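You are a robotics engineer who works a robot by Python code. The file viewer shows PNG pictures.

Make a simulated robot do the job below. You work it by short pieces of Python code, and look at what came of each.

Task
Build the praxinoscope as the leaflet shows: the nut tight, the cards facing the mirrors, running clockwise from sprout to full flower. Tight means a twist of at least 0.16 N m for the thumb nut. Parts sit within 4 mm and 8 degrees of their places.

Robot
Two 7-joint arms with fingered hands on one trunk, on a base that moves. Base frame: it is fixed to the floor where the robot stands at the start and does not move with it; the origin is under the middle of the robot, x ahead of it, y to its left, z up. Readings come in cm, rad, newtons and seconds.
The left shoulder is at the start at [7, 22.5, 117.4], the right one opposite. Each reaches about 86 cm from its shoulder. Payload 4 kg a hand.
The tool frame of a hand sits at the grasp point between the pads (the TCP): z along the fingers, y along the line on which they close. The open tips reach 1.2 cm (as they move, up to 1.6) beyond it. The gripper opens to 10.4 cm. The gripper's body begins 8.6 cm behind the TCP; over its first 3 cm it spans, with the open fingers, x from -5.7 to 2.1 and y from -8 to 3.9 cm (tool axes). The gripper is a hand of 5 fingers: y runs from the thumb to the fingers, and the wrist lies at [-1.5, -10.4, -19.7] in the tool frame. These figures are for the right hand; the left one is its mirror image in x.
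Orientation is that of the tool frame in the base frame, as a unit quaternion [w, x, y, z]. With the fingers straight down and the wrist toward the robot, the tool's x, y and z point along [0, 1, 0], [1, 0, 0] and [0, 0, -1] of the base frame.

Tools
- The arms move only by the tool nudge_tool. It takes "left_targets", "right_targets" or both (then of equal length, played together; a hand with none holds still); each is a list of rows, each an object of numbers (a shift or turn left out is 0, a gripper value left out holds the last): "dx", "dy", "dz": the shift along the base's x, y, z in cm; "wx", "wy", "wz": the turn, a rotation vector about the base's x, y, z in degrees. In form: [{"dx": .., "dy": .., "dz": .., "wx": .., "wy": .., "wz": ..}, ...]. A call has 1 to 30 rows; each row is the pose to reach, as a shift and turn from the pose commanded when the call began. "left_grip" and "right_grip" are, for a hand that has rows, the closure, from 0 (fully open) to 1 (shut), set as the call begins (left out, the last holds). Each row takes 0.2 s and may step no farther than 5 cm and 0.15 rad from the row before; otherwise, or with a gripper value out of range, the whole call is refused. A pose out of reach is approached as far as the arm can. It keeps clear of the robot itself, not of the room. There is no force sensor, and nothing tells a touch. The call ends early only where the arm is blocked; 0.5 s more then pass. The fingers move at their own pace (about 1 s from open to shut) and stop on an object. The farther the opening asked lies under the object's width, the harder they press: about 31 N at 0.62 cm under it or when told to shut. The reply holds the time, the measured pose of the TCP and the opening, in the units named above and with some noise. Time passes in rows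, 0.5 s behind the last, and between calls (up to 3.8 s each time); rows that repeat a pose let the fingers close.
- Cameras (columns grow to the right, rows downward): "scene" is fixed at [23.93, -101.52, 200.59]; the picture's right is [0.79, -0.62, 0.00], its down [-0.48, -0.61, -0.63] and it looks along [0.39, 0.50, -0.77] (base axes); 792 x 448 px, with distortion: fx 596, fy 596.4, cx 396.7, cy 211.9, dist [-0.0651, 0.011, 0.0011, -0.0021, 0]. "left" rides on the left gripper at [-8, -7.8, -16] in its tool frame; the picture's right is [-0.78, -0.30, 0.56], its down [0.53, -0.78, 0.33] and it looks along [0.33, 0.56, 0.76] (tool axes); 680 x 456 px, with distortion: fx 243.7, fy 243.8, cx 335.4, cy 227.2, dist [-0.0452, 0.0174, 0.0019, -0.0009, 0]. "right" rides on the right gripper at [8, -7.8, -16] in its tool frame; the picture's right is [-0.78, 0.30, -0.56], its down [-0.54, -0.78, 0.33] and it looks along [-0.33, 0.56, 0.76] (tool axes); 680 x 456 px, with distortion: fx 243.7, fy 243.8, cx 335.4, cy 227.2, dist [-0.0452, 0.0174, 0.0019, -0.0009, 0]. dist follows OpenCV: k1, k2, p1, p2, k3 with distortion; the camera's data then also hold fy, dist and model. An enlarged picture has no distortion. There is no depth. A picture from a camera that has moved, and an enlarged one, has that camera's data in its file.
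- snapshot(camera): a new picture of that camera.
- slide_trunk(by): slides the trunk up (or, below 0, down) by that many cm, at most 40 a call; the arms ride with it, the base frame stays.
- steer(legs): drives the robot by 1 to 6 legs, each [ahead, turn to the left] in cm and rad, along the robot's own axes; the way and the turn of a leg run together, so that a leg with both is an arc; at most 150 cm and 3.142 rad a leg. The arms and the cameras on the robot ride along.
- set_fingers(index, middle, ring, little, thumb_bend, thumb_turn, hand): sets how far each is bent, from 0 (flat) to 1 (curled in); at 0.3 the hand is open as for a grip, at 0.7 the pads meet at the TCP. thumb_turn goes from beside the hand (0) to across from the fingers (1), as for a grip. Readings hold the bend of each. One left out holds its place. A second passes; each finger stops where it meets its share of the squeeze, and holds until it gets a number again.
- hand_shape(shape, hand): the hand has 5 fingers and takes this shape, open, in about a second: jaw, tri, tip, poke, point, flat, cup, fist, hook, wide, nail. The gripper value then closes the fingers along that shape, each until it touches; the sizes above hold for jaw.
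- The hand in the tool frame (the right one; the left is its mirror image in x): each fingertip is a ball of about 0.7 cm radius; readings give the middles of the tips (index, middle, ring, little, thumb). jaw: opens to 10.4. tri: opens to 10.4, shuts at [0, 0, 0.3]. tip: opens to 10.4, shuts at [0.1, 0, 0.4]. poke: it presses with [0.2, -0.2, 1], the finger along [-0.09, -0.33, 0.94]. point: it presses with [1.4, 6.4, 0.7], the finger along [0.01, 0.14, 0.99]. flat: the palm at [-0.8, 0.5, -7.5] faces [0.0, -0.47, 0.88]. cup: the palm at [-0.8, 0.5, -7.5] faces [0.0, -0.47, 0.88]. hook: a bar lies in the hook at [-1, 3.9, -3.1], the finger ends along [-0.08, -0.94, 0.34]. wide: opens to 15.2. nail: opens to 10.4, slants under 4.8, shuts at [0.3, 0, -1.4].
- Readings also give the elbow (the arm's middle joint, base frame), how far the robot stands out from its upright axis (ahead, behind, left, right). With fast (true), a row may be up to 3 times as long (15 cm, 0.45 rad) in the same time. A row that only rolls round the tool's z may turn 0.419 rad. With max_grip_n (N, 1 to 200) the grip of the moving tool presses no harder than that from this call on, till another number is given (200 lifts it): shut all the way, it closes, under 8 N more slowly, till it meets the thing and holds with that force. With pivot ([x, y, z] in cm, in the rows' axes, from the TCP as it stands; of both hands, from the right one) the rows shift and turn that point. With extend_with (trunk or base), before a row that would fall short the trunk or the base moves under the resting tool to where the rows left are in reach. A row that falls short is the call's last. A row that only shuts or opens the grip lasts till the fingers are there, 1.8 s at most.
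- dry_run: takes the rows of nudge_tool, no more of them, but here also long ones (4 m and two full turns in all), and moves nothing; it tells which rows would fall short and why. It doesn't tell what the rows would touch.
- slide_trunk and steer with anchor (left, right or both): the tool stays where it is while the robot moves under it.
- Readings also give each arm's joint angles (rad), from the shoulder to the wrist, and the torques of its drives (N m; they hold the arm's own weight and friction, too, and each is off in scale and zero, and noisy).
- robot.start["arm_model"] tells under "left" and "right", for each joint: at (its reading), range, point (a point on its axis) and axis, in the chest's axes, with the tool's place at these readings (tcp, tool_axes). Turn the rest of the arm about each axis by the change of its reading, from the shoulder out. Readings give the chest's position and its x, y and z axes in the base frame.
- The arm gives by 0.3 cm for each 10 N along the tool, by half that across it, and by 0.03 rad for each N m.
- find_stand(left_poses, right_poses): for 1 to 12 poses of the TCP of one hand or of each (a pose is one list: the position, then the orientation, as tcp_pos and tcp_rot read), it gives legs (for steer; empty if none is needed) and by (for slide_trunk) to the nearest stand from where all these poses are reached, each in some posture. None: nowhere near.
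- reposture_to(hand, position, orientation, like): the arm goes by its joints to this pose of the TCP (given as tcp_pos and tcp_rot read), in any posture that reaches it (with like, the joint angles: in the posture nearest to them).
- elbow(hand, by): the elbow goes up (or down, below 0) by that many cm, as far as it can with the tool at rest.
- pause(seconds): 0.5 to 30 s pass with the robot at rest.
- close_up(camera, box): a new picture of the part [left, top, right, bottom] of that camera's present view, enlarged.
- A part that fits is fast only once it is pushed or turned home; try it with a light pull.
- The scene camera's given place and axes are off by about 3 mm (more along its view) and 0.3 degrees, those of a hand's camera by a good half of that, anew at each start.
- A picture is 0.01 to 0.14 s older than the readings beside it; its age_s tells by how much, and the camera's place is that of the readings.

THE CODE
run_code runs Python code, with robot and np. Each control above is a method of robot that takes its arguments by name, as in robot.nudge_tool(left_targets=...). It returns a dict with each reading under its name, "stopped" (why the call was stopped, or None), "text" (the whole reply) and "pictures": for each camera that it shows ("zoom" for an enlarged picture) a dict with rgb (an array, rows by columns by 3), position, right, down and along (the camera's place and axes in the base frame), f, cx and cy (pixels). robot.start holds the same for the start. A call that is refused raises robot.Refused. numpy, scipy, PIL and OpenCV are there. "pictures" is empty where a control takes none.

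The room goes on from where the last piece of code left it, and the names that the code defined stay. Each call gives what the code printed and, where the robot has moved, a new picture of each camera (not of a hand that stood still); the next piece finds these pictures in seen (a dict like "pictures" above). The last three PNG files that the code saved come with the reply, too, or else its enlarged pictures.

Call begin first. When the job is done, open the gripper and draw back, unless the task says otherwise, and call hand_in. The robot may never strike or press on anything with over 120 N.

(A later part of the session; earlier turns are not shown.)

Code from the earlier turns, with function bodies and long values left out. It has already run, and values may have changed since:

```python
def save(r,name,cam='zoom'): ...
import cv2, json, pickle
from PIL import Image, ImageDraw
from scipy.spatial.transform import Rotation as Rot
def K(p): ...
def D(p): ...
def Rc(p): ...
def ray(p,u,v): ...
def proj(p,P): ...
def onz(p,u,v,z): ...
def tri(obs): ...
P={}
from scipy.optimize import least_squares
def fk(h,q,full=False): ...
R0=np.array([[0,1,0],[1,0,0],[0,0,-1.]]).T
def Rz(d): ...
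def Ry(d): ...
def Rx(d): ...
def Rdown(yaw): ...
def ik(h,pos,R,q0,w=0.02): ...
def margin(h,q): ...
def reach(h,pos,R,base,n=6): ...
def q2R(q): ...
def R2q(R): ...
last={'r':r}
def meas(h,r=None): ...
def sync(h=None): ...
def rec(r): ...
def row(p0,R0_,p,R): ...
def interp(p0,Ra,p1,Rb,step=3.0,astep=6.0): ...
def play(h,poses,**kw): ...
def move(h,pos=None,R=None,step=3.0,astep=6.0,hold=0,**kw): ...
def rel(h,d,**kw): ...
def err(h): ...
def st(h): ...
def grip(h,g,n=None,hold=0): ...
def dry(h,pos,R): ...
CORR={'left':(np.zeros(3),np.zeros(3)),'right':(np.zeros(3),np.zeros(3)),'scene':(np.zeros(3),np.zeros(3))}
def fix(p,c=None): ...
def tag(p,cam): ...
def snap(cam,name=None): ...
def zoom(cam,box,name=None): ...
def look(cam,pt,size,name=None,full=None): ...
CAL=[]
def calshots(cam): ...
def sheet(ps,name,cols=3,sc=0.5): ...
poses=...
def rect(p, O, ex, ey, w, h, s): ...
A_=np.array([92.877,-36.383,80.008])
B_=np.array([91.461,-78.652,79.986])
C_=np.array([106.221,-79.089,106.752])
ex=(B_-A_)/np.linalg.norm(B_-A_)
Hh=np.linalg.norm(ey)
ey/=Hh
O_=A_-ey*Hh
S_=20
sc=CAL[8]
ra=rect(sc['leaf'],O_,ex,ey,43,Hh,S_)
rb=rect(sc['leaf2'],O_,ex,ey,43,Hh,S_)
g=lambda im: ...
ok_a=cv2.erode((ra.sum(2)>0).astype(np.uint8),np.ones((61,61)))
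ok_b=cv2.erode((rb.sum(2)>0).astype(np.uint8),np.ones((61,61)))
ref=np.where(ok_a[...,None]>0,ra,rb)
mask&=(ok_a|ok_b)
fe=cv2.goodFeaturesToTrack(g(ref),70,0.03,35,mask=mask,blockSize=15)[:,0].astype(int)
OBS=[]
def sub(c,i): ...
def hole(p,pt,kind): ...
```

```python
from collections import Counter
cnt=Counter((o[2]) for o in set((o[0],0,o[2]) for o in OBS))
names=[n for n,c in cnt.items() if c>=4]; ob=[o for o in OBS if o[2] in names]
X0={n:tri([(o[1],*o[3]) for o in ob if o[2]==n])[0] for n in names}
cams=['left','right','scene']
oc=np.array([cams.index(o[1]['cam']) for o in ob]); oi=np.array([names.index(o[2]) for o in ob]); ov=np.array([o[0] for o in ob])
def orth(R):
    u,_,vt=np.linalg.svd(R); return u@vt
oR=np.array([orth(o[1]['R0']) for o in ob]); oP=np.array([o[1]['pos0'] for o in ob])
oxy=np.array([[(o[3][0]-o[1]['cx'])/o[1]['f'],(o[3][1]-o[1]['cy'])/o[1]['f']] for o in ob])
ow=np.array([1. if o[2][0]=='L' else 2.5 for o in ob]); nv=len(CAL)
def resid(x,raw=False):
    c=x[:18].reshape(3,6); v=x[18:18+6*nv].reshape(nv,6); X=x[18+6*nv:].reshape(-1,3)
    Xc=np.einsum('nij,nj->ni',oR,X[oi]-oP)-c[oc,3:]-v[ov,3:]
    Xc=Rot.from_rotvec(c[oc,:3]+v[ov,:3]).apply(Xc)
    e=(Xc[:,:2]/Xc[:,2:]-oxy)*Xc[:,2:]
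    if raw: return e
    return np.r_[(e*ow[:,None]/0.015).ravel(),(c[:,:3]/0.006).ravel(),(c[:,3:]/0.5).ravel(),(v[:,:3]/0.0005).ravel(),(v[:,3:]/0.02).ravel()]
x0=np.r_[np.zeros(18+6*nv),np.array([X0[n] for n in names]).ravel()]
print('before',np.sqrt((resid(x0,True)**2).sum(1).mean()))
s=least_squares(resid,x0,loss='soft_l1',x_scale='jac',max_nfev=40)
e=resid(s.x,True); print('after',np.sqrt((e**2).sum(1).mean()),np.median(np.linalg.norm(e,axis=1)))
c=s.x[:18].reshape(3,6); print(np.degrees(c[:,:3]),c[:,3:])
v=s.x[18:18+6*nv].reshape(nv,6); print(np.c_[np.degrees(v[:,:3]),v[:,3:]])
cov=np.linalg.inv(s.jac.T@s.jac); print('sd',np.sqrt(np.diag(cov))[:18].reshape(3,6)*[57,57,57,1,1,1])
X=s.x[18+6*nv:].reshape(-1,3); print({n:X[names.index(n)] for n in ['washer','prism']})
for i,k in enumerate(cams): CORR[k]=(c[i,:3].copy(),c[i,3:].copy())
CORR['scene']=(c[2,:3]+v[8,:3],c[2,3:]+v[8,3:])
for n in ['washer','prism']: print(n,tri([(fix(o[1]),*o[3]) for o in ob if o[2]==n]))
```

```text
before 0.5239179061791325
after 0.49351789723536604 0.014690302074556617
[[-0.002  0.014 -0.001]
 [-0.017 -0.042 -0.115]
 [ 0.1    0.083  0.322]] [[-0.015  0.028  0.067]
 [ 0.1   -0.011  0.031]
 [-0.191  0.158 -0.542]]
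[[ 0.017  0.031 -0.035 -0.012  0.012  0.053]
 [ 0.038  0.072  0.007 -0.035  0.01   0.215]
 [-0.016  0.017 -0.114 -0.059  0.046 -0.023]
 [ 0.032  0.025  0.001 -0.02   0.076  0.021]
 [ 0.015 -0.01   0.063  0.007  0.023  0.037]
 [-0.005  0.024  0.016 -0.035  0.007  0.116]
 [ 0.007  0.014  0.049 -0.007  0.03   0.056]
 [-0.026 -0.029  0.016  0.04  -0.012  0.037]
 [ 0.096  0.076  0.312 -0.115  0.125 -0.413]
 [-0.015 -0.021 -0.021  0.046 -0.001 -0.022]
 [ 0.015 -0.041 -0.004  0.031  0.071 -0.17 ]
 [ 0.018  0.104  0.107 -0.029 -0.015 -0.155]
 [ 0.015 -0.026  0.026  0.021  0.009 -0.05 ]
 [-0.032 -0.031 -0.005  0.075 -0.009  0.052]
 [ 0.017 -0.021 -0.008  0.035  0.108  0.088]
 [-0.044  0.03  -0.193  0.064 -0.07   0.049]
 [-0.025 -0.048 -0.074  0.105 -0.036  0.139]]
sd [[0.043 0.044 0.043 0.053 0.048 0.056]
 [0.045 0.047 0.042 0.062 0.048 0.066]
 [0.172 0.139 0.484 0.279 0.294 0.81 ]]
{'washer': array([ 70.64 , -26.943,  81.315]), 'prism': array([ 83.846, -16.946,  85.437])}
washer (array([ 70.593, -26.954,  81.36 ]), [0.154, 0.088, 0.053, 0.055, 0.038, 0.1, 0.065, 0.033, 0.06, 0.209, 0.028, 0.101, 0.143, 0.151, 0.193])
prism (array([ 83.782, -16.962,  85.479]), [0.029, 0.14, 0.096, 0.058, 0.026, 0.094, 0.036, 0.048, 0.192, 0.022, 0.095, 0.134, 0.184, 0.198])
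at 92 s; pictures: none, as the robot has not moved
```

```python
en=np.linalg.norm(e,axis=1); print([(ob[i][0],ob[i][2],round(en[i],2)) for i in np.where(en>0.12)[0]])
bad=set(ob[i][2] for i in np.where(en>0.3)[0] if ob[i][2][0]=='L')
keep=np.array([(o[2] not in bad) and (en[i]<0.12 or o[2][0]!='L') for i,o in enumerate(ob)])
ow=np.array([1. if o[2][0]=='L' else 2.5 for o in ob])*keep+1e-4
from scipy.optimize._numdiff import approx_derivative
def gn(x,it=6):
    for k in range(it):
        r0=resid(x); J=approx_derivative(resid,x,method='2-point',abs_step=1e-6)
        w=1/np.sqrt(1+(r0/2)**2); w[2*len(ob):]=1
        dx=np.linalg.lstsq(J*w[:,None],-r0*w,rcond=None)[0]; x=x+dx
    return x,J*w[:,None]
xs,J=gn(s.x)
e=resid(xs,True)[keep]; print('after',np.sqrt((e**2).sum(1).mean()),np.median(np.linalg.norm(e,axis=1)))
c=xs[:18].reshape(3,6); print(np.c_[np.degrees(c[:,:3]),c[:,3:]])
v=xs[18:18+6*nv].reshape(nv,6); print(np.c_[np.degrees(v[:,:3]),v[:,3:]])
X=xs[18+6*nv:].reshape(-1,3); print({n:X[names.index(n)] for n in ['washer','prism']})
for i,k in enumerate(cams): CORR[k]=(c[i,:3].copy(),c[i,3:].copy())
CORR['scene']=(c[2,:3]+v[8,:3],c[2,3:]+v[8,3:])
for n in ['washer','prism']: print(n,tri([(fix(o[1]),*o[3]) for o in ob if o[2]==n]))
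```

```text
[(0, 'L11', np.float64(1.5)), (0, 'L31', np.float64(0.69)), (0, 'L37', np.float64(0.2)), (0, 'L63', np.float64(1.3)), (2, 'L5', np.float64(0.69)), (2, 'L15', np.float64(0.58)), (2, 'L19', np.float64(0.7)), (2, 'L28', np.float64(1.48)), (2, 'L33', np.float64(1.22)), (2, 'L3', np.float64(1.13)), (2, 'L9', np.float64(1.3)), (2, 'L15', np.float64(0.69)), (2, 'L39', np.float64(0.65)), (2, 'L40', np.float64(1.19)), (2, 'L68', np.float64(1.54)), (3, 'L5', np.float64(0.51)), (3, 'L9', np.float64(1.25)), (3, 'L15', np.float64(1.29)), (3, 'L49', np.float64(0.73)), (3, 'L63', np.float64(0.85)), (3, 'L6', np.float64(1.29)), (3, 'L9', np.float64(0.42)), (3, 'L15', np.float64(0.88)), (3, 'L22', np.float64(1.29)), (3, 'L68', np.float64(1.64)), (4, 'L5', np.float64(0.12)), (4, 'L2', np.float64(0.28)), (4, 'L9', np.float64(0.98)), (4, 'L13', np.float64(1.95)), (4, 'L15', np.float64(0.8)), (4, 'L68', np.float64(0.38)), (5, 'L15', np.float64(1.13)), (5, 'L29', np.float64(1.02)), (5, 'L59', np.float64(0.69)), (5, 'L5', np.float64(1.3)), (5, 'L6', np.float64(0.96)), (5, 'L15', np.float64(0.32)), (5, 'L40', np.float64(1.38)), (6, 'L0', np.float64(0.45)), (6, 'L19', np.float64(0.46)), (6, 'L29', np.float64(0.63)), (6, 'L64', np.float64(1.58)), (6, 'L4', np.float64(0.93)), (6, 'L7', np.float64(1.86)), (6, 'L28', np.float64(0.53)), (6, 'L32', np.float64(0.47)), (7, 'L15', np.float64(0.62)), (7, 'L38', np.float64(0.43)), (7, 'L49', np.float64(1.07)), (7, 'L8', np.float64(0.77)), (7, 'L9', np.float64(0.99)), (7, 'L11', np.float64(0.87)), (7, 'L14', np.float64(1.48)), (7, 'L15', np.float64(0.9)), (7, 'L16', np.float64(1.65)), (7, 'L23', np.float64(0.91)), (7, 'L28', np.float64(0.35)), (7, 'L34', np.float64(2.32)), (7, 'L39', np.float64(1.86)), (8, 'L0', np.float64(0.15)), (8, 'L5', np.float64(0.43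)), (8, 'L41', np.float64(0.12)), (8, 'L54', np.float64(0.8)), (8, 'L64', np.float64(0.74)), (8, 'L3', np.float64(0.98)), (8, 'L20', np.float64(1.11)), (8, 'L28', np.float64(0.43)), (8, 'L29', np.float64(0.8)), (8, 'L37', np.float64(0.44)), (8, 'L42', np.float64(1.11)), (8, 'L44', np.float64(0.18)), (8, 'L45', np.float64(0.99)), (8, 'L60', np.float64(1.01)), (8, 'L69', np.float64(1.11)), (9, 'L5', np.float64(0.2)), (9, 'L25', np.float64(1.25)), (9, 'L34', np.float64(1.03)), (9, 'L8', np.float64(0.74)), (9, 'L17', np.float64(1.76)), (9, 'L29', np.float64(0.53)), (9, 'L31', np.float64(0.58)), (9, 'L41', np.float64(1.15)), (9, 'L45', np.float64(1.91)), (9, 'L57', np.float64(0.25)), (10, 'L0', np.float64(1.89)), (10, 'L5', np.float64(0.18)), (10, 'L9', np.float64(1.5)), (10, 'L18', np.float64(1.46)), (10, 'L21', np.float64(1.93)), (10, 'L26', np.float64(0.62)), (10, 'L44', np.float64(1.46)), (10, 'L46', np.float64(1.01)), (10, 'L66', np.float64(1.49)), (10, 'L13', np.float64(1.69)), (10, 'L14', np.float64(1.25)), (10, 'L18', np.float64(1.82)), (10, 'L22', np.float64(1.65)), (10, 'L29', np.float64(1.8)), (10, 'L31', np.float64(1.33)), (11, 'L5', np.float64(1.93)), (11, 'L9', np.float64(1.53)), (11, 'L10', np.float64(1.59)), (11, 'L44', np.float64(0.75)), (11, 'L45', np.float64(1.88)), (12, 'L0', np.float64(1.31)), (12, 'L5', np.float64(0.83)), (12, 'L15', np.float64(1.65)), (12, 'L19', np.float64(1.66)), (12, 'L26', np.float64(1.69)), (12, 'L44', np.float64(0.99)), (12, 'L45', np.float64(1.43)), (12, 'L18', np.float64(2.24)), (12, 'L22', np.float64(1.5)), (13, 'L18', np.float64(0.73)), (13, 'L26', np.float64(0.87)), (13, 'L36', np.float64(0.84)), (13, 'L44', np.float64(0.22)), (13, 'L66', np.float64(0.68)), (13, 'L16', np.float64(1.28)), (13, 'L17', np.float64(0.52)), (13, 'L18',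 np.float64(1.22)), (13, 'L31', np.float64(1.17)), (13, 'L37', np.float64(1.19)), (13, 'L41', np.float64(1.68)), (13, 'L47', np.float64(2.09)), (13, 'L52', np.float64(1.21)), (13, 'L64', np.float64(0.17)), (13, 'L69', np.float64(1.33)), (14, 'L12', np.float64(0.89)), (14, 'L36', np.float64(1.79)), (14, 'L44', np.float64(1.3)), (14, 'L59', np.float64(0.89)), (14, 'L66', np.float64(1.77)), (14, 'L0', np.float64(0.92)), (14, 'L13', np.float64(0.3)), (14, 'L19', np.float64(1.07)), (14, 'L28', np.float64(0.27)), (14, 'L31', np.float64(1.07)), (14, 'L37', np.float64(0.95)), (14, 'L68', np.float64(1.45)), (14, 'L69', np.float64(0.72)), (15, 'L0', np.float64(1.47)), (15, 'L1', np.float64(1.62)), (15, 'L2', np.float64(1.4)), (15, 'L34', np.float64(1.79)), (15, 'L49', np.float64(1.59)), (15, 'L64', np.float64(0.71)), (15, 'L18', np.float64(1.12)), (15, 'L37', np.float64(1.61)), (15, 'L52', np.float64(1.33)), (15, 'L69', np.float64(1.82)), (16, 'L8', np.float64(1.76)), (16, 'L34', np.float64(1.37)), (16, 'L1', np.float64(1.76)), (16, 'L8', np.float64(0.77)), (16, 'L29', np.float64(1.56)), (16, 'L39', np.float64(1.34)), (16, 'L45', np.float64(1.25)), (16, 'L47', np.float64(0.48)), (16, 'L53', np.float64(0.31))]
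after 0.015314917124111723 0.00992843339148043
[[-0.031  0.08   0.11   0.08   0.205  0.342]
 [-0.115  0.105 -0.013  0.111 -0.051  0.253]
 [ 0.385  0.369  0.604  0.098 -0.211  0.215]]
[[ 0.006  0.002 -0.04   0.012 -0.011  0.033]
 [-0.017  0.048  0.007 -0.034 -0.018  0.034]
 [-0.039 -0.014 -0.089 -0.014  0.013 -0.045]
 [ 0.014  0.013 -0.006 -0.006  0.023 -0.012]
 [ 0.008 -0.03   0.065  0.043  0.003 -0.06 ]
 [ 0.005  0.034  0.006 -0.048 -0.001  0.045]
 [-0.002 -0.019  0.037  0.018 -0.02   0.032]
 [ 0.025 -0.032  0.021  0.029  0.011 -0.026]
 [ 0.003  0.003  0.004  0.    -0.     0.   ]
 [-0.081  0.034  0.037 -0.025 -0.037 -0.003]
 [-0.032 -0.018  0.033  0.014  0.023 -0.077]
 [-0.014  0.074  0.059 -0.031 -0.018 -0.074]
 [ 0.044 -0.005  0.041  0.003  0.019  0.008]
 [-0.023 -0.013 -0.048 -0.003 -0.023  0.068]
 [ 0.039 -0.029  0.034  0.013  0.046  0.033]
 [ 0.001  0.042 -0.127 -0.003 -0.032 -0.004]
 [ 0.065 -0.084 -0.029  0.032  0.023  0.049]]
{'washer': array([ 70.565, -26.959,  81.433]), 'prism': array([ 83.621, -17.03 ,  85.539])}
washer (array([ 70.579, -26.95 ,  81.403]), [0.122, 0.045, 0.114, 0.083, 0.052, 0.069, 0.005, 0.076, 0.027, 0.129, 0.08, 0.08, 0.108, 0.114, 0.106])
prism (array([ 83.633, -17.007,  85.514]), [0.021, 0.077, 0.082, 0.063, 0.05, 0.066, 0.004, 0.05, 0.131, 0.073, 0.059, 0.093, 0.095, 0.124])
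at 92 s; pictures: none, as the robot has not moved
```

```python
ps=[]
for i in range(8):
    r=rec(robot.pause(seconds=0.5)); p=zoom('right',[160,110,274,186]); ps.append(p)
    a=np.degrees(Rot.from_matrix(orth(p['R0']).T@orth(ps[0]['R0'])).as_rotvec())
    sh=cv2.phaseCorrelate(g(np.asarray(ps[0]['rgb'])),g(np.asarray(p['rgb'])))[0]
    print(p['pos0'],a,r['right_tcp_pos'],r['right_tcp_rot'],r['chest position'],np.round(sh,2),p['f'],p['cx'],p['cy'])
```

```text
[ 50.06 -63.02 122.13] [0. 0. 0.] [60.09, -67.95, 106.19] [0.0, 0.573, 0.819, 0.002] [18.29, -38.09, 127.32] [-0. -0.] 1400.9 1033.9 693.2
[ 50.1  -63.01 122.1 ] [-0.002  0.011 -0.012] [60.06, -67.79, 106.15] [0.0, 0.573, 0.819, 0.002] [18.31, -38.1, 127.32] [0.4 0.1] 1400.9 1033.9 693.2
[ 50.1  -63.02 122.1 ] [ 0.001  0.012 -0.017] [60.07, -67.79, 106.15] [0.0, 0.573, 0.819, 0.002] [18.31, -38.1, 127.32] [-0.92  0.01] 1400.9 1033.9 693.2
[ 50.11 -63.02 122.1 ] [-0.004  0.016 -0.014] [60.07, -67.79, 106.15] [0.0, 0.573, 0.819, 0.002] [18.31, -38.1, 127.32] [-0.67 -0.1 ] 1400.9 1033.9 693.2
[ 50.11 -63.02 122.1 ] [-0.008  0.019 -0.016] [60.07, -67.79, 106.15] [0.0, 0.573, 0.819, 0.002] [18.32, -38.1, 127.32] [-0.8  -0.25] 1400.9 1033.9 693.2
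[ 50.11 -63.02 122.1 ] [-0.008  0.019 -0.016] [60.07, -67.79, 106.15] [0.0, 0.573, 0.819, 0.002] [18.32, -38.1, 127.32] [-0.78 -0.27] 1400.9 1033.9 693.2
[ 50.11 -63.02 122.1 ] [-0.008  0.015 -0.016] [60.07, -67.79, 106.15] [0.0, 0.573, 0.819, 0.002] [18.32, -38.1, 127.32] [-0.76 -0.17] 1400.9 1033.9 693.2
[ 50.11 -63.02 122.1 ] [-0.008  0.021 -0.014] [60.07, -67.79, 106.15] [0.0, 0.573, 0.819, 0.002] [18.32, -38.1, 127.32] [-0.68 -0.17] 1400.9 1033.9 693.2
at 96 s; pictures: scene, 217_zoom.png, 219_zoom.png, 221_zoom.png
```

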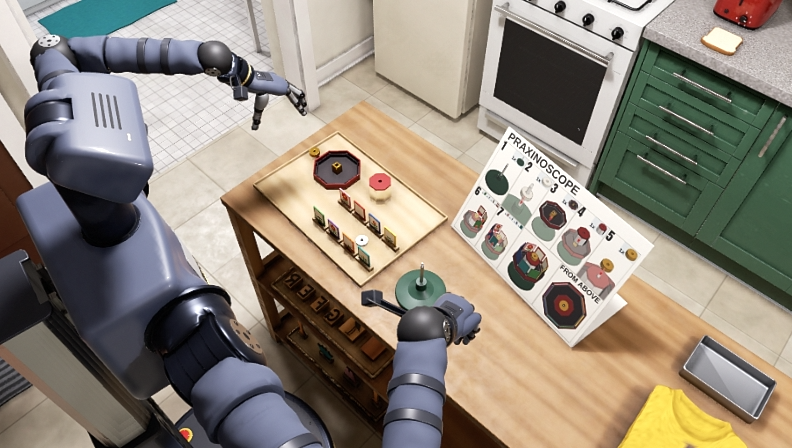

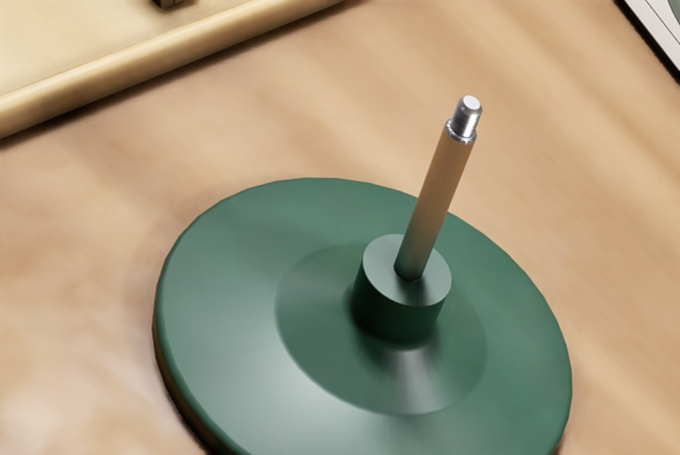

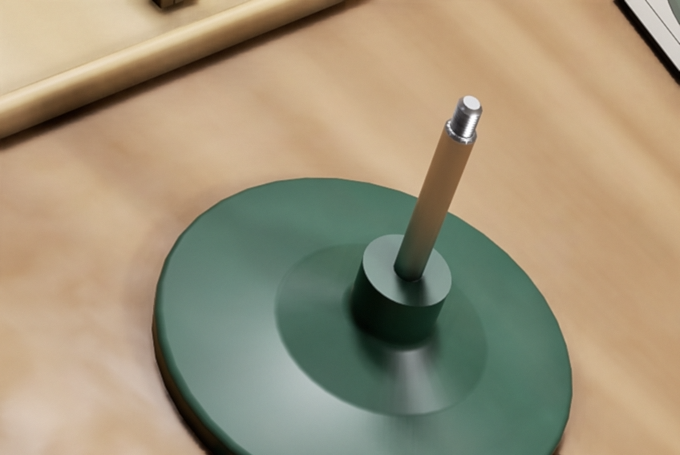

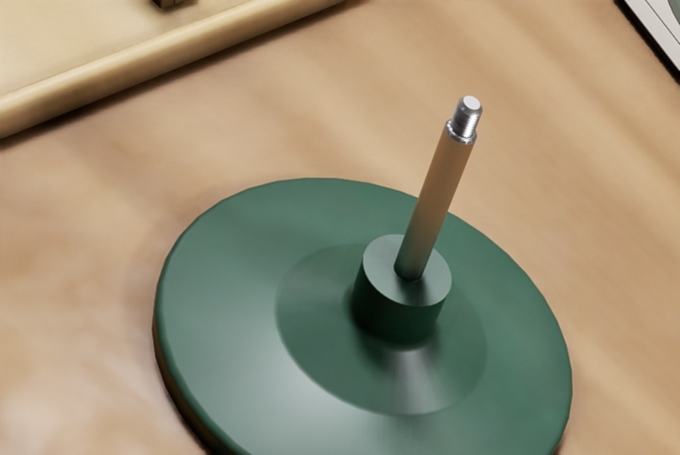

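```python
e=resid(s.x,True); en=np.linalg.norm(e,axis=1)
keep=np.array([(en[i]<0.1 or o[2][0]!='L') and o[2] not in('L5','L15','L9','L0','L18','L44') for i,o in enumerate(ob)])
ow=np.array([1. if o[2][0]=='L' else 2.5 for o in ob])*keep+1e-4
def resid(x,raw=False):
    c=x[:18].reshape(3,6); v=x[18:18+6*nv].reshape(nv,6); X=x[18+6*nv:].reshape(-1,3)
    Xc=np.einsum('nij,nj->ni',oR,X[oi]-oP)-c[oc,3:]-v[ov,3:]
    Xc=Rot.from_rotvec(c[oc,:3]+v[ov,:3]).apply(Xc)
    e=(Xc[:,:2]/Xc[:,2:]-oxy)*Xc[:,2:]
    if raw: return e
    return np.r_[(e*ow[:,None]/0.015).ravel(),(c[:,:3]/0.004).ravel(),(c[:,3:]/0.3).ravel(),(v[:,:3]/0.0008).ravel(),(v[:,3:]/0.04).ravel()]
xs,J=gn(s.x,8)
e=resid(xs,True)[keep]; print('after',keep.sum(),np.sqrt((e**2).sum(1).mean()),np.median(np.linalg.norm(e,axis=1)))
c=xs[:18].reshape(3,6); print(np.c_[np.degrees(c[:,:3]),c[:,3:]])
v=xs[18:18+6*nv].reshape(nv,6); print(np.c_[np.degrees(v[:,:3]),v[:,3:]])
print('sd',np.sqrt(np.diag(np.linalg.inv(J.T@J)))[:18].reshape(3,6)*[57,57,57,1,1,1])
X=xs[18+6*nv:].reshape(-1,3); print({n:X[names.index(n)] for n in ['washer','prism']})
for i,k in enumerate(cams): CORR[k]=(c[i,:3].copy(),c[i,3:].copy())
CORR['scene']=(c[2,:3]+v[8,:3],c[2,3:]+v[8,3:])
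for i,d in enumerate(CAL):
    k=cams.index(d['cam'])
    for n in d:
        if isinstance(d[n],dict): d[n]=fix(d[n],(c[k,:3]+v[i,:3],c[k,3:]+v[i,3:]))
def crop(p,pt,size,out=220):
    # square crop about a 3D point, returns image and a mapper to picture pixels
    u,v_=proj(p,pt)[0]; dep=(np.array(pt)-p['position'])@p['along']; sc=size*p['f']/dep/out
    M=np.array([[sc,0,u-sc*out/2],[0,sc,v_-sc*out/2]])
    im=cv2.warpAffine(np.asarray(p['rgb']).astype(np.uint8),M,(out,out),flags=cv2.INTER_CUBIC|cv2.WARP_INVERSE_MAP)
    return im,M
def draw(im,M,p,lines,col=(0,255,255)):
    im=im.copy()
    for L in lines:
        uv=(proj(p,L)-M[:,2])/M[0,0]
        if len(uv)==1: cv2.circle(im,tuple(np.round(uv[0]*16).astype(int)),24,col,-1,cv2.LINE_AA,4)
        else: cv2.polylines(im,[np.round(uv*16).astype(np.int32)],False,col,1,cv2.LINE_AA,4)
    return im
def circ(c,r,n=48,ph=0,R=None):
    a=np.radians(ph)+np.linspace(0,2*np.pi,n+1); X=np.c_[r*np.cos(a),r*np.sin(a),0*a]
    return np.array(c)+(X if R is None else X@R.T)
def grid(ims,name,cols):
    ims=list(ims)
    while len(ims)%cols: ims.append(np.zeros_like(ims[0]))
    Image.fromarray(np.vstack([np.hstack(ims[i:i+cols]) for i in range(0,len(ims),cols)])).save(name+'.png')
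def over(ps,pt,size,lines,name,cols=4,out=250):
    grid([draw(*crop(p,pt,size,out),p,lines) for p in ps],name,cols)
sp=tri([(fix(tag(P['s0'],'scene')),547.5,313),(ps[-1] and fix(ps[-1]),471,103)]); print(sp)
over([d['stand'] for d in CAL if d['stand'] is not None][:16],sp[0]-[0,0,.5],3,[[sp[0]]],'a')
```

```text
after 756 0.014193470632200512 0.007830786323673029
[[-0.057  0.096  0.056  0.116  0.175  0.356]
 [-0.089  0.141 -0.048  0.161 -0.036  0.248]
 [ 0.322  0.326  0.559  0.033 -0.057  0.337]]
[[-0.002 -0.023 -0.043  0.01  -0.014  0.039]
 [-0.     0.031  0.044 -0.031 -0.04   0.083]
 [-0.042 -0.027 -0.13  -0.042 -0.013 -0.08 ]
 [-0.003  0.031 -0.012 -0.     0.035 -0.011]
 [ 0.032 -0.007  0.056  0.059 -0.008 -0.057]
 [ 0.014 -0.003  0.007 -0.064  0.008  0.059]
 [-0.034  0.013  0.05   0.018  0.004  0.023]
 [ 0.033 -0.01   0.03   0.052  0.031 -0.049]
 [ 0.013  0.013  0.022  0.001 -0.001  0.006]
 [-0.088  0.022  0.04  -0.051 -0.045  0.018]
 [-0.049 -0.017  0.045  0.027  0.045 -0.118]
 [-0.013  0.076  0.051 -0.048 -0.039 -0.104]
 [ 0.008  0.012  0.054  0.006  0.025  0.018]
 [-0.03  -0.014 -0.055  0.005 -0.031  0.088]
 [ 0.011 -0.024  0.025  0.017  0.089  0.04 ]
 [ 0.089  0.07  -0.122  0.021 -0.065 -0.009]
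 [ 0.068 -0.119 -0.041  0.025  0.021  0.072]]
sd [[0.036 0.037 0.039 0.037 0.033 0.044]
 [0.038 0.034 0.039 0.037 0.032 0.045]
 [0.058 0.063 0.06  0.118 0.101 0.162]]
{'washer': array([ 70.564, -27.001,  81.476]), 'prism': array([ 83.6  , -17.107,  85.599])}
(array([ 72.714, -47.382,  93.01 ]), [0.007, 0.007])
at 96 s; pictures: a.png
```

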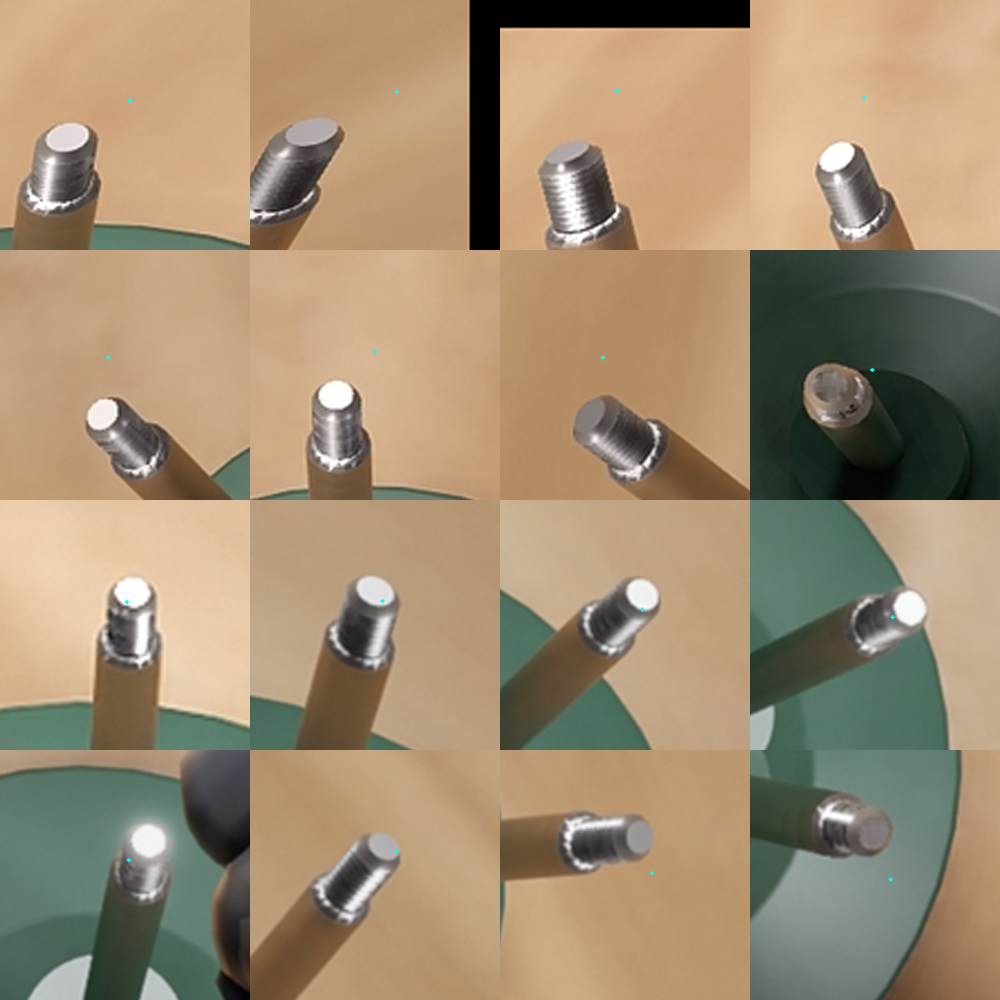

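```python
def pick(ps,pt,size,uvs,cols=4,out=250):
    obs=[]
    for u,v_ in uvs:
        i=int(v_//out)*cols+int(u//out); p=ps[i]; M=crop(p,pt,size,out)[1]
        obs.append((p,*(M@[u%out,v_%out,1])))
    return obs
vs=[d['stand'] for d in CAL if d['stand'] is not None][:16]
o=pick(vs,sp[0]-[0,0,.5],3,[(67,137),(312,132),(568,153),(836,156),(103,412),(337,394),(589,412),(830,383),(132,592),(373,590),(642,596),(908,606),(148,840),(381,847),(638,837),(873,832)])
SP,res=tri(o); print(SP,res)
def cyl(c,r,z0,z1): return [circ([c[0],c[1],z0],r),circ([c[0],c[1],z1],r)]
lines=[circ(SP,0.2)]+cyl(SP,0.3,SP[2]-0.1,SP[2]-0.8)+[circ(SP-[0,0,0.9],0.4)]
over([vs[i] for i in [0,2,3,5,8,9,13,14]],SP-[0,0,.5],2.2,lines,'a')
lines=[circ([SP[0],SP[1],85.0],1.15),circ([SP[0],SP[1],85.0],0.4),circ([SP[0],SP[1],80.0],6),circ([SP[0],SP[1],81.0],6)]
over([vs[i] for i in [0,3,5,9,13,14]],[SP[0],SP[1],83],14,lines,'b',3,400)
```

```text
[ 73.099 -47.038  92.448] [0.032, 0.067, 0.029, 0.009, 0.013, 0.019, 0.012, 0.015, 0.01, 0.023, 0.036, 0.014, 0.037, 0.005, 0.013, 0.029]
at 96 s; pictures: a.png, b.png
```

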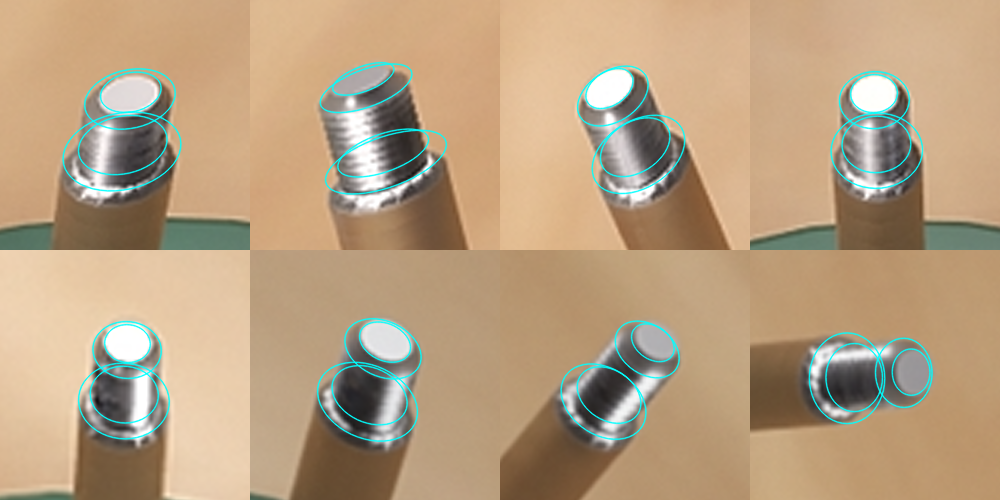

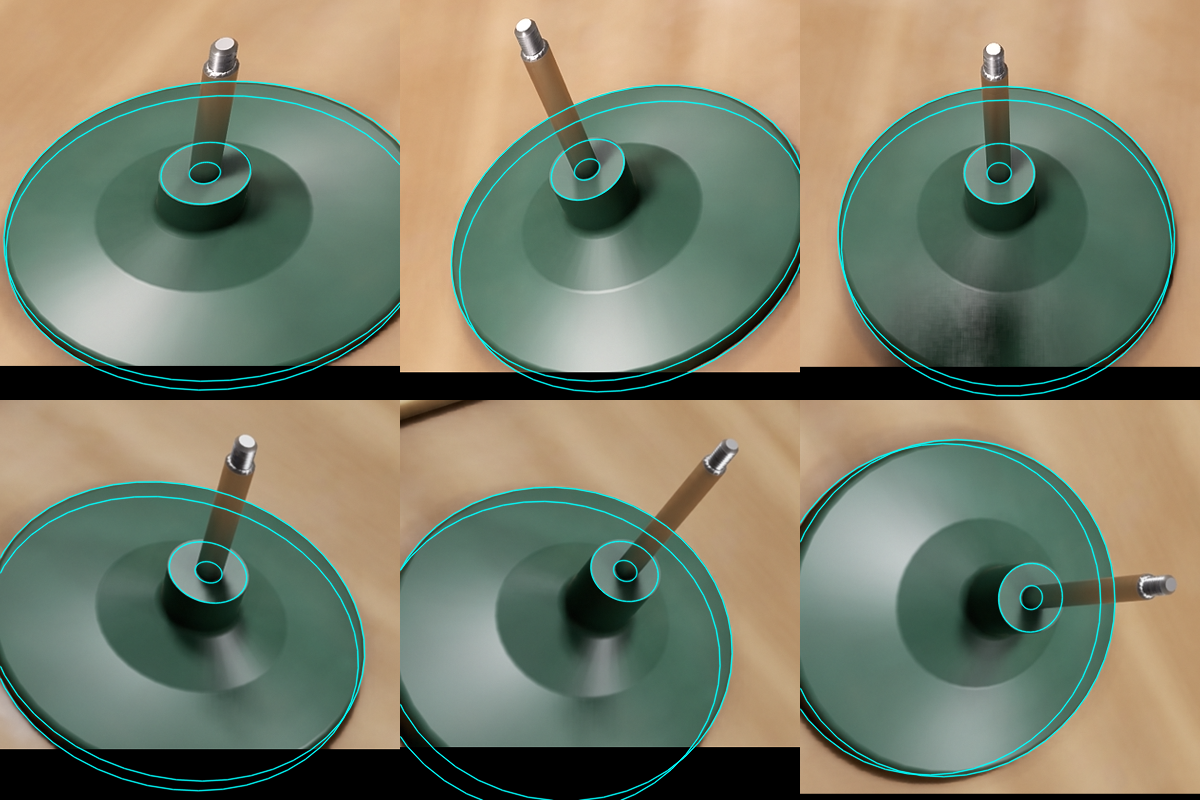

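```python
WA=np.array([70.564,-27.001,81.476])
vw=[CAL[i]['washer'] for i in [1,2,6,9,10,12,14,4]]
over(vw,WA,4.5,[circ(WA,1.5),circ(WA,0.45),circ(WA-[0,0,0.8],1.5)],'a',4,280)
PR=np.array([83.6,-17.107,85.599])
vp=[CAL[i]['prism'] for i in [0,1,2,6,7,10,14,15]]
over(vp,PR-[0,0,2],8,[circ(PR,0.45)],'b',4,300)
im=[rect(p,PR+[4,4,0],[0,-1,0],[-1,0,0],8,8,40) for p in vp[:6]]
grid(im,'c',3)
```

```text
at 96 s; pictures: a.png, b.png, c.png
```

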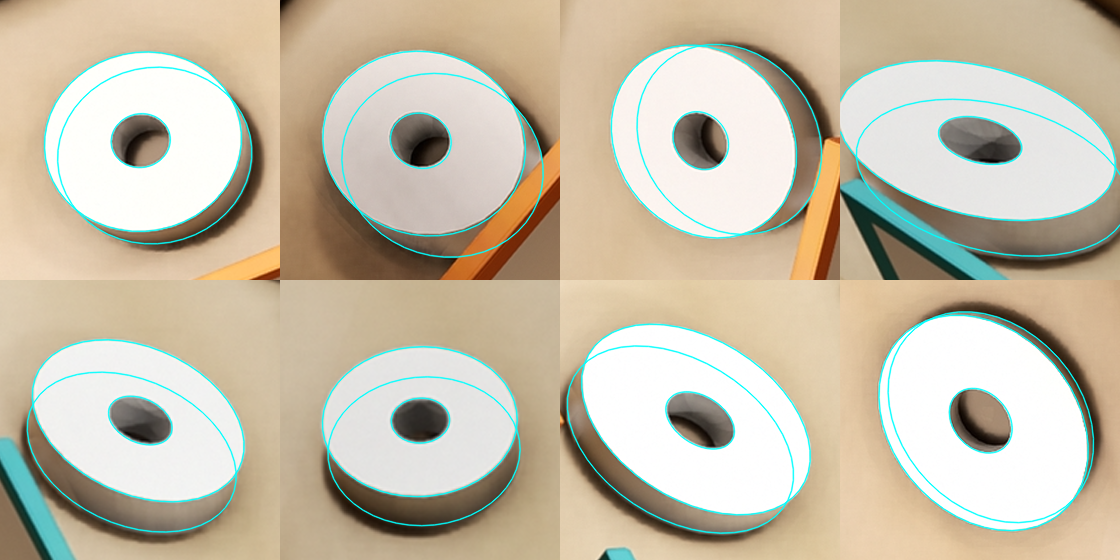

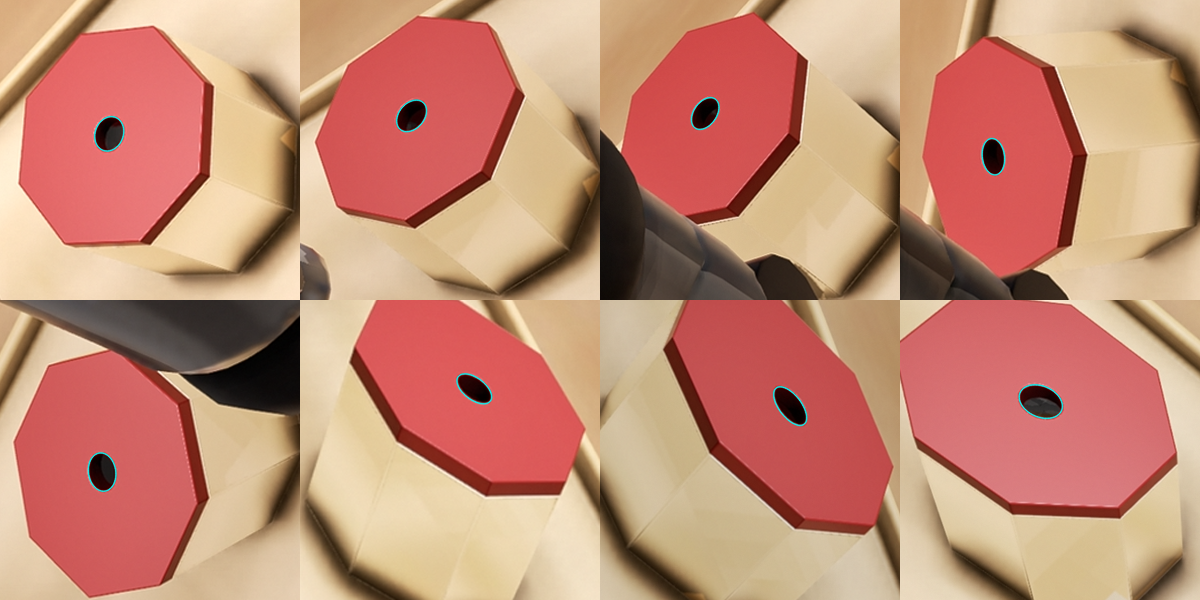

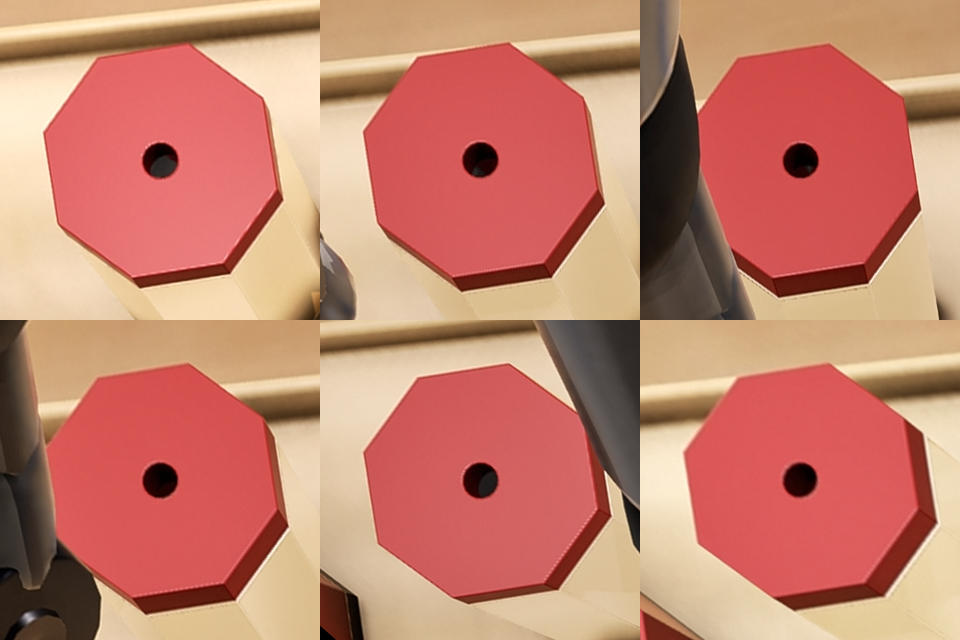

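```python
CAMT={'right':np.array([8,-7.8,-16.]),'left':np.array([-8,-7.8,-16.])}
def obs_pose(T,az,dist,el,pitch=35,off=10):
    C=np.array(T,float)+dist*np.array([np.cos(np.radians(az))*np.cos(np.radians(el)),np.sin(np.radians(az))*np.cos(np.radians(el)),np.sin(np.radians(el))])
    R=Rz(az+180-off)@Ry(-pitch)@R0
    return C-R@CAMT['right'],R
rec(robot.hand_shape(shape='tri',hand='left'))
move('left',[73,-40,101],Rdown(0),left_grip=0.6,max_grip_n=10); st('left')
p_,R_=obs_pose([73,-40,103],-90,30,0); print(p_,dry('right',p_,R_))
```

```text
left pos [ 72.84 -39.88 101.14] err [-0.16  0.12  0.14] [-0.162  0.324 -0.   ] w 4.22 q [ 1.68  0.22 -1.92  1.73  0.96 -1.24  1.69] elb [57.39, -9.43, 130.7]
[ 83.582 -56.059  94.367] every row is in reach
right fingertips at the last pose, as now bent (base frame): [[83.0, -55.2, 94.4], [84.6, -55.7, 94.3], [86.2, -56.0, 94.7], [87.5, -56.9, 95.7], [83.4, -56.1, 94.1]]
at 100 s; pictures: scene, left
```

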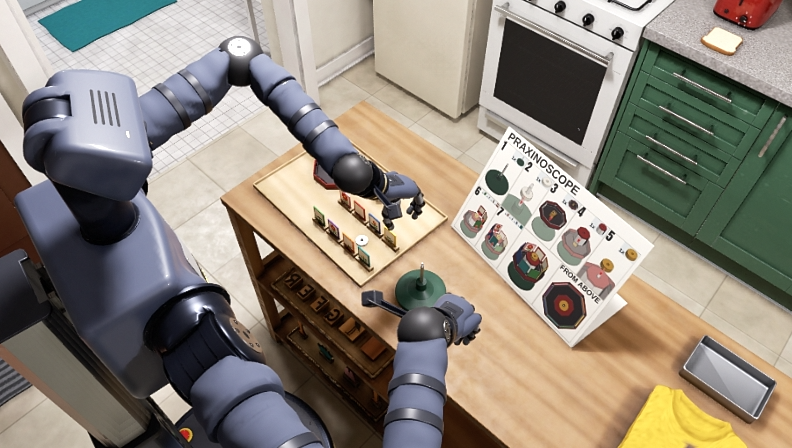

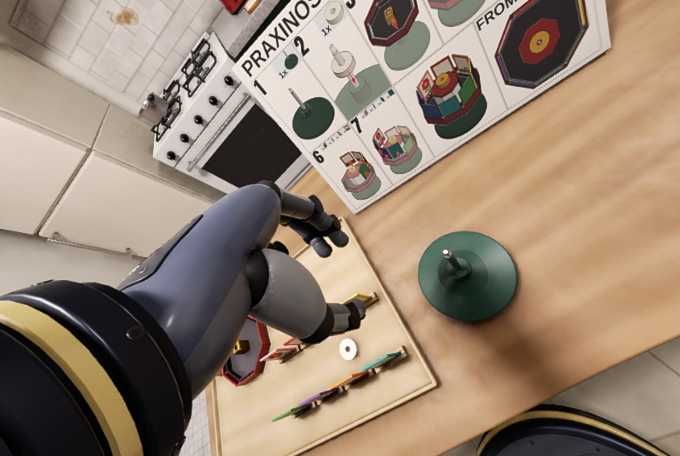

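```python
move('right',p_,R_); st('right')
def sideview(p,O,az,w,h,s,name=None,gridcm=1.0):
    # view rectified on the vertical plane through O that faces azimuth az; O in the middle
    e=np.array([-np.sin(np.radians(az)),np.cos(np.radians(az)),0]); dn=np.array([0,0,-1.])
    im=rect(p,np.array(O)-e*w/2-dn*h/2,e,dn,w,h,s).copy()
    if gridcm:
        for k in np.arange(-int(w/2),int(w/2)+1,gridcm):
            for m in np.arange(-int(h/2),int(h/2)+1,gridcm):
                cv2.circle(im,(int(round((k+w/2)*s)),int(round((m+h/2)*s))),2 if (k==0 or m==0) else 1,(0,255,255) if (k==0 or m==0) else (0,255,0),-1)
    if name: Image.fromarray(im).save(name+'.png')
    return im
T=meas('left')[0]
p=look('right',T+[0,0,4],16); sideview(p,T+[0,0,4],-90,18,14,45,'a')
move('left',None,Rdown(-85)); st('left'); T=meas('left')[0]
p=look('right',T+[0,0,4],16); sideview(p,T+[0,0,4],-90,18,14,45,'b')
```

```text
right pos [ 83.46 -55.84  94.52] err [-0.122  0.219  0.153] [ 0.049 -0.02   0.13 ] w 0.0 q [ 0.91  0.43 -0.53  0.61  1.95 -1.42 -1.67] elb [51.1, -72.69, 110.55]
left pos [ 73.11 -39.91 101.14] err [0.11 0.09 0.14] [-0.229 -0.01  -0.185] w 4.22 q [ 1.53  0.39 -1.73  1.42  1.94 -0.83 -0.64] elb [55.92, -4.41, 126.31]
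at 107 s; pictures: scene, right, left, a.png, b.png
```

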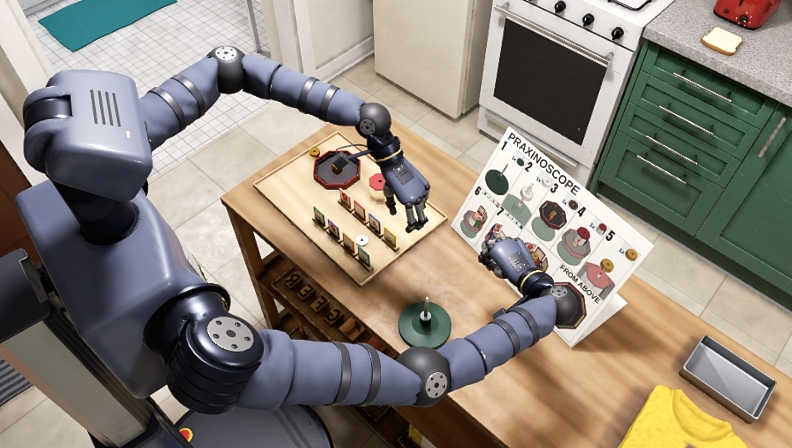

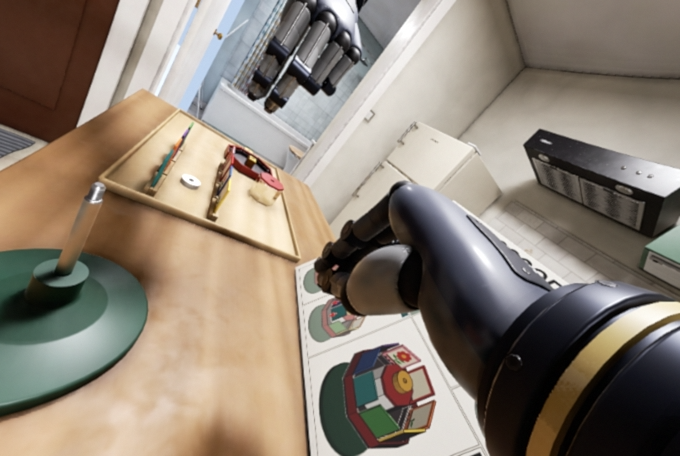

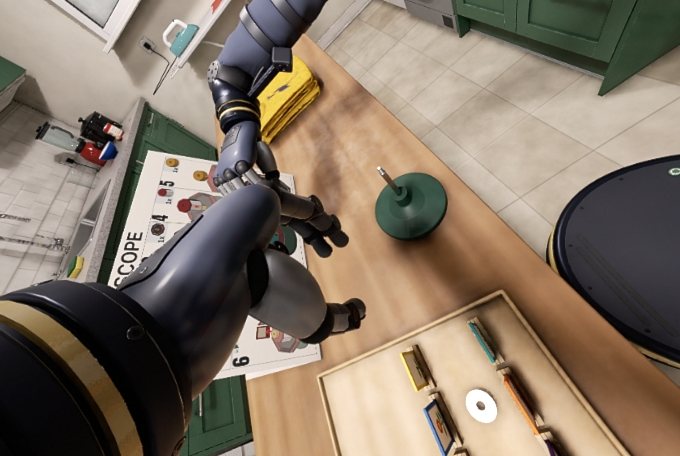

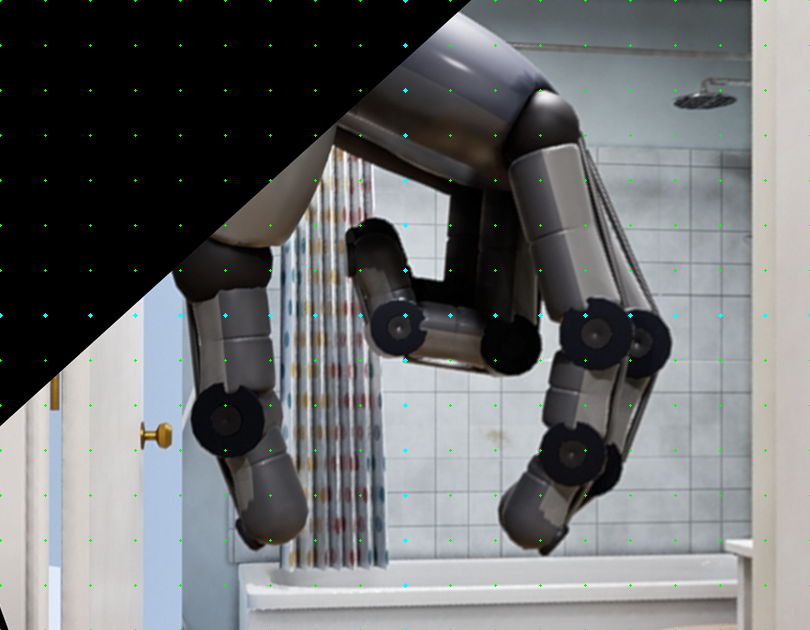

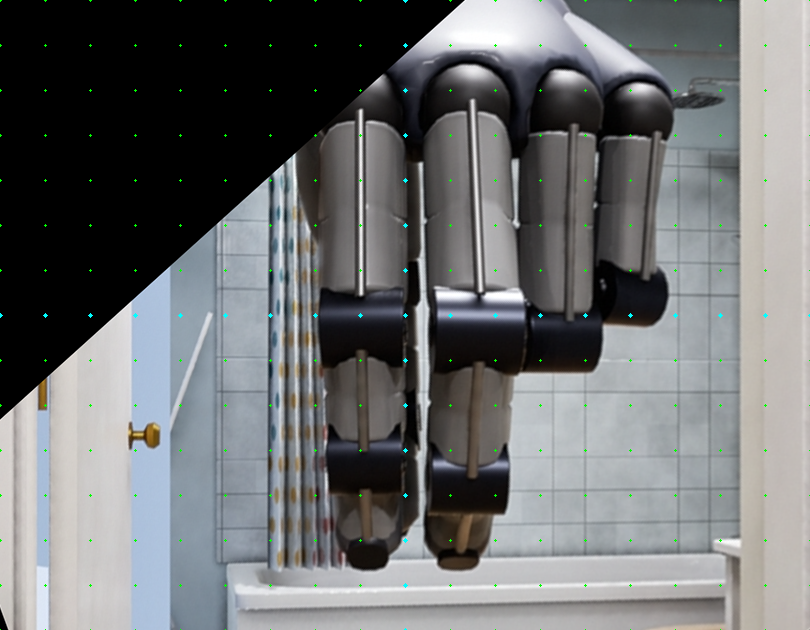

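```python
def cardbox(c,yaw,w=4.0,t=0.3,h=5.5):
    # c = middle of the top face; yaw = azimuth of the back normal
    R=Rz(yaw) if np.isscalar(yaw) else yaw; c=np.array(c,float); L=[]
    for z in (0,-h): L.append(c+np.array([[t/2,w/2,z],[t/2,-w/2,z],[-t/2,-w/2,z],[-t/2,w/2,z],[t/2,w/2,z]])@R.T)
    for a in (1,-1):
        for b in (1,-1): L.append(c+np.array([[a*t/2,b*w/2,0],[a*t/2,b*w/2,-h]])@R.T)
    return L
vb=[CAL[i]['washer'] for i in [0,3,4,5,6,10,12,14]]
grid([rect(p,[78,-22.5,86.3],[0,-1,0],[-1,0,0],8,14,36) for p in vb],'a',4)
rec(robot.hand_shape(shape='tip',hand='left'))
RW=Rz(5.3)@Ry(-12)@Rdown(-90)
move('left',None,RW,left_grip=0.6); st('left'); T=meas('left')[0]; print(last['r']['left_fingertips'])
p=look('right',T+[0,0,3],16); sideview(p,T+[0,0,3],-85,18,12,45,'b')
```

```text
left pos [ 72.92 -39.95 101.01] err [-0.08  0.05  0.01] [ 0.154  0.061 -0.214] w 4.38 q [ 1.63  0.42 -1.85  1.61  1.67 -0.64 -0.42] elb [55.36, -2.98, 128.58]
[[-0.09, 2.72, 0.37], [0.94, -0.43, -4.67], [2.51, -0.74, -5.44], [3.5, -0.85, -6.1], [0.02, -3.11, 0.25]]
at 109 s; pictures: scene, left, a.png, b.png
```

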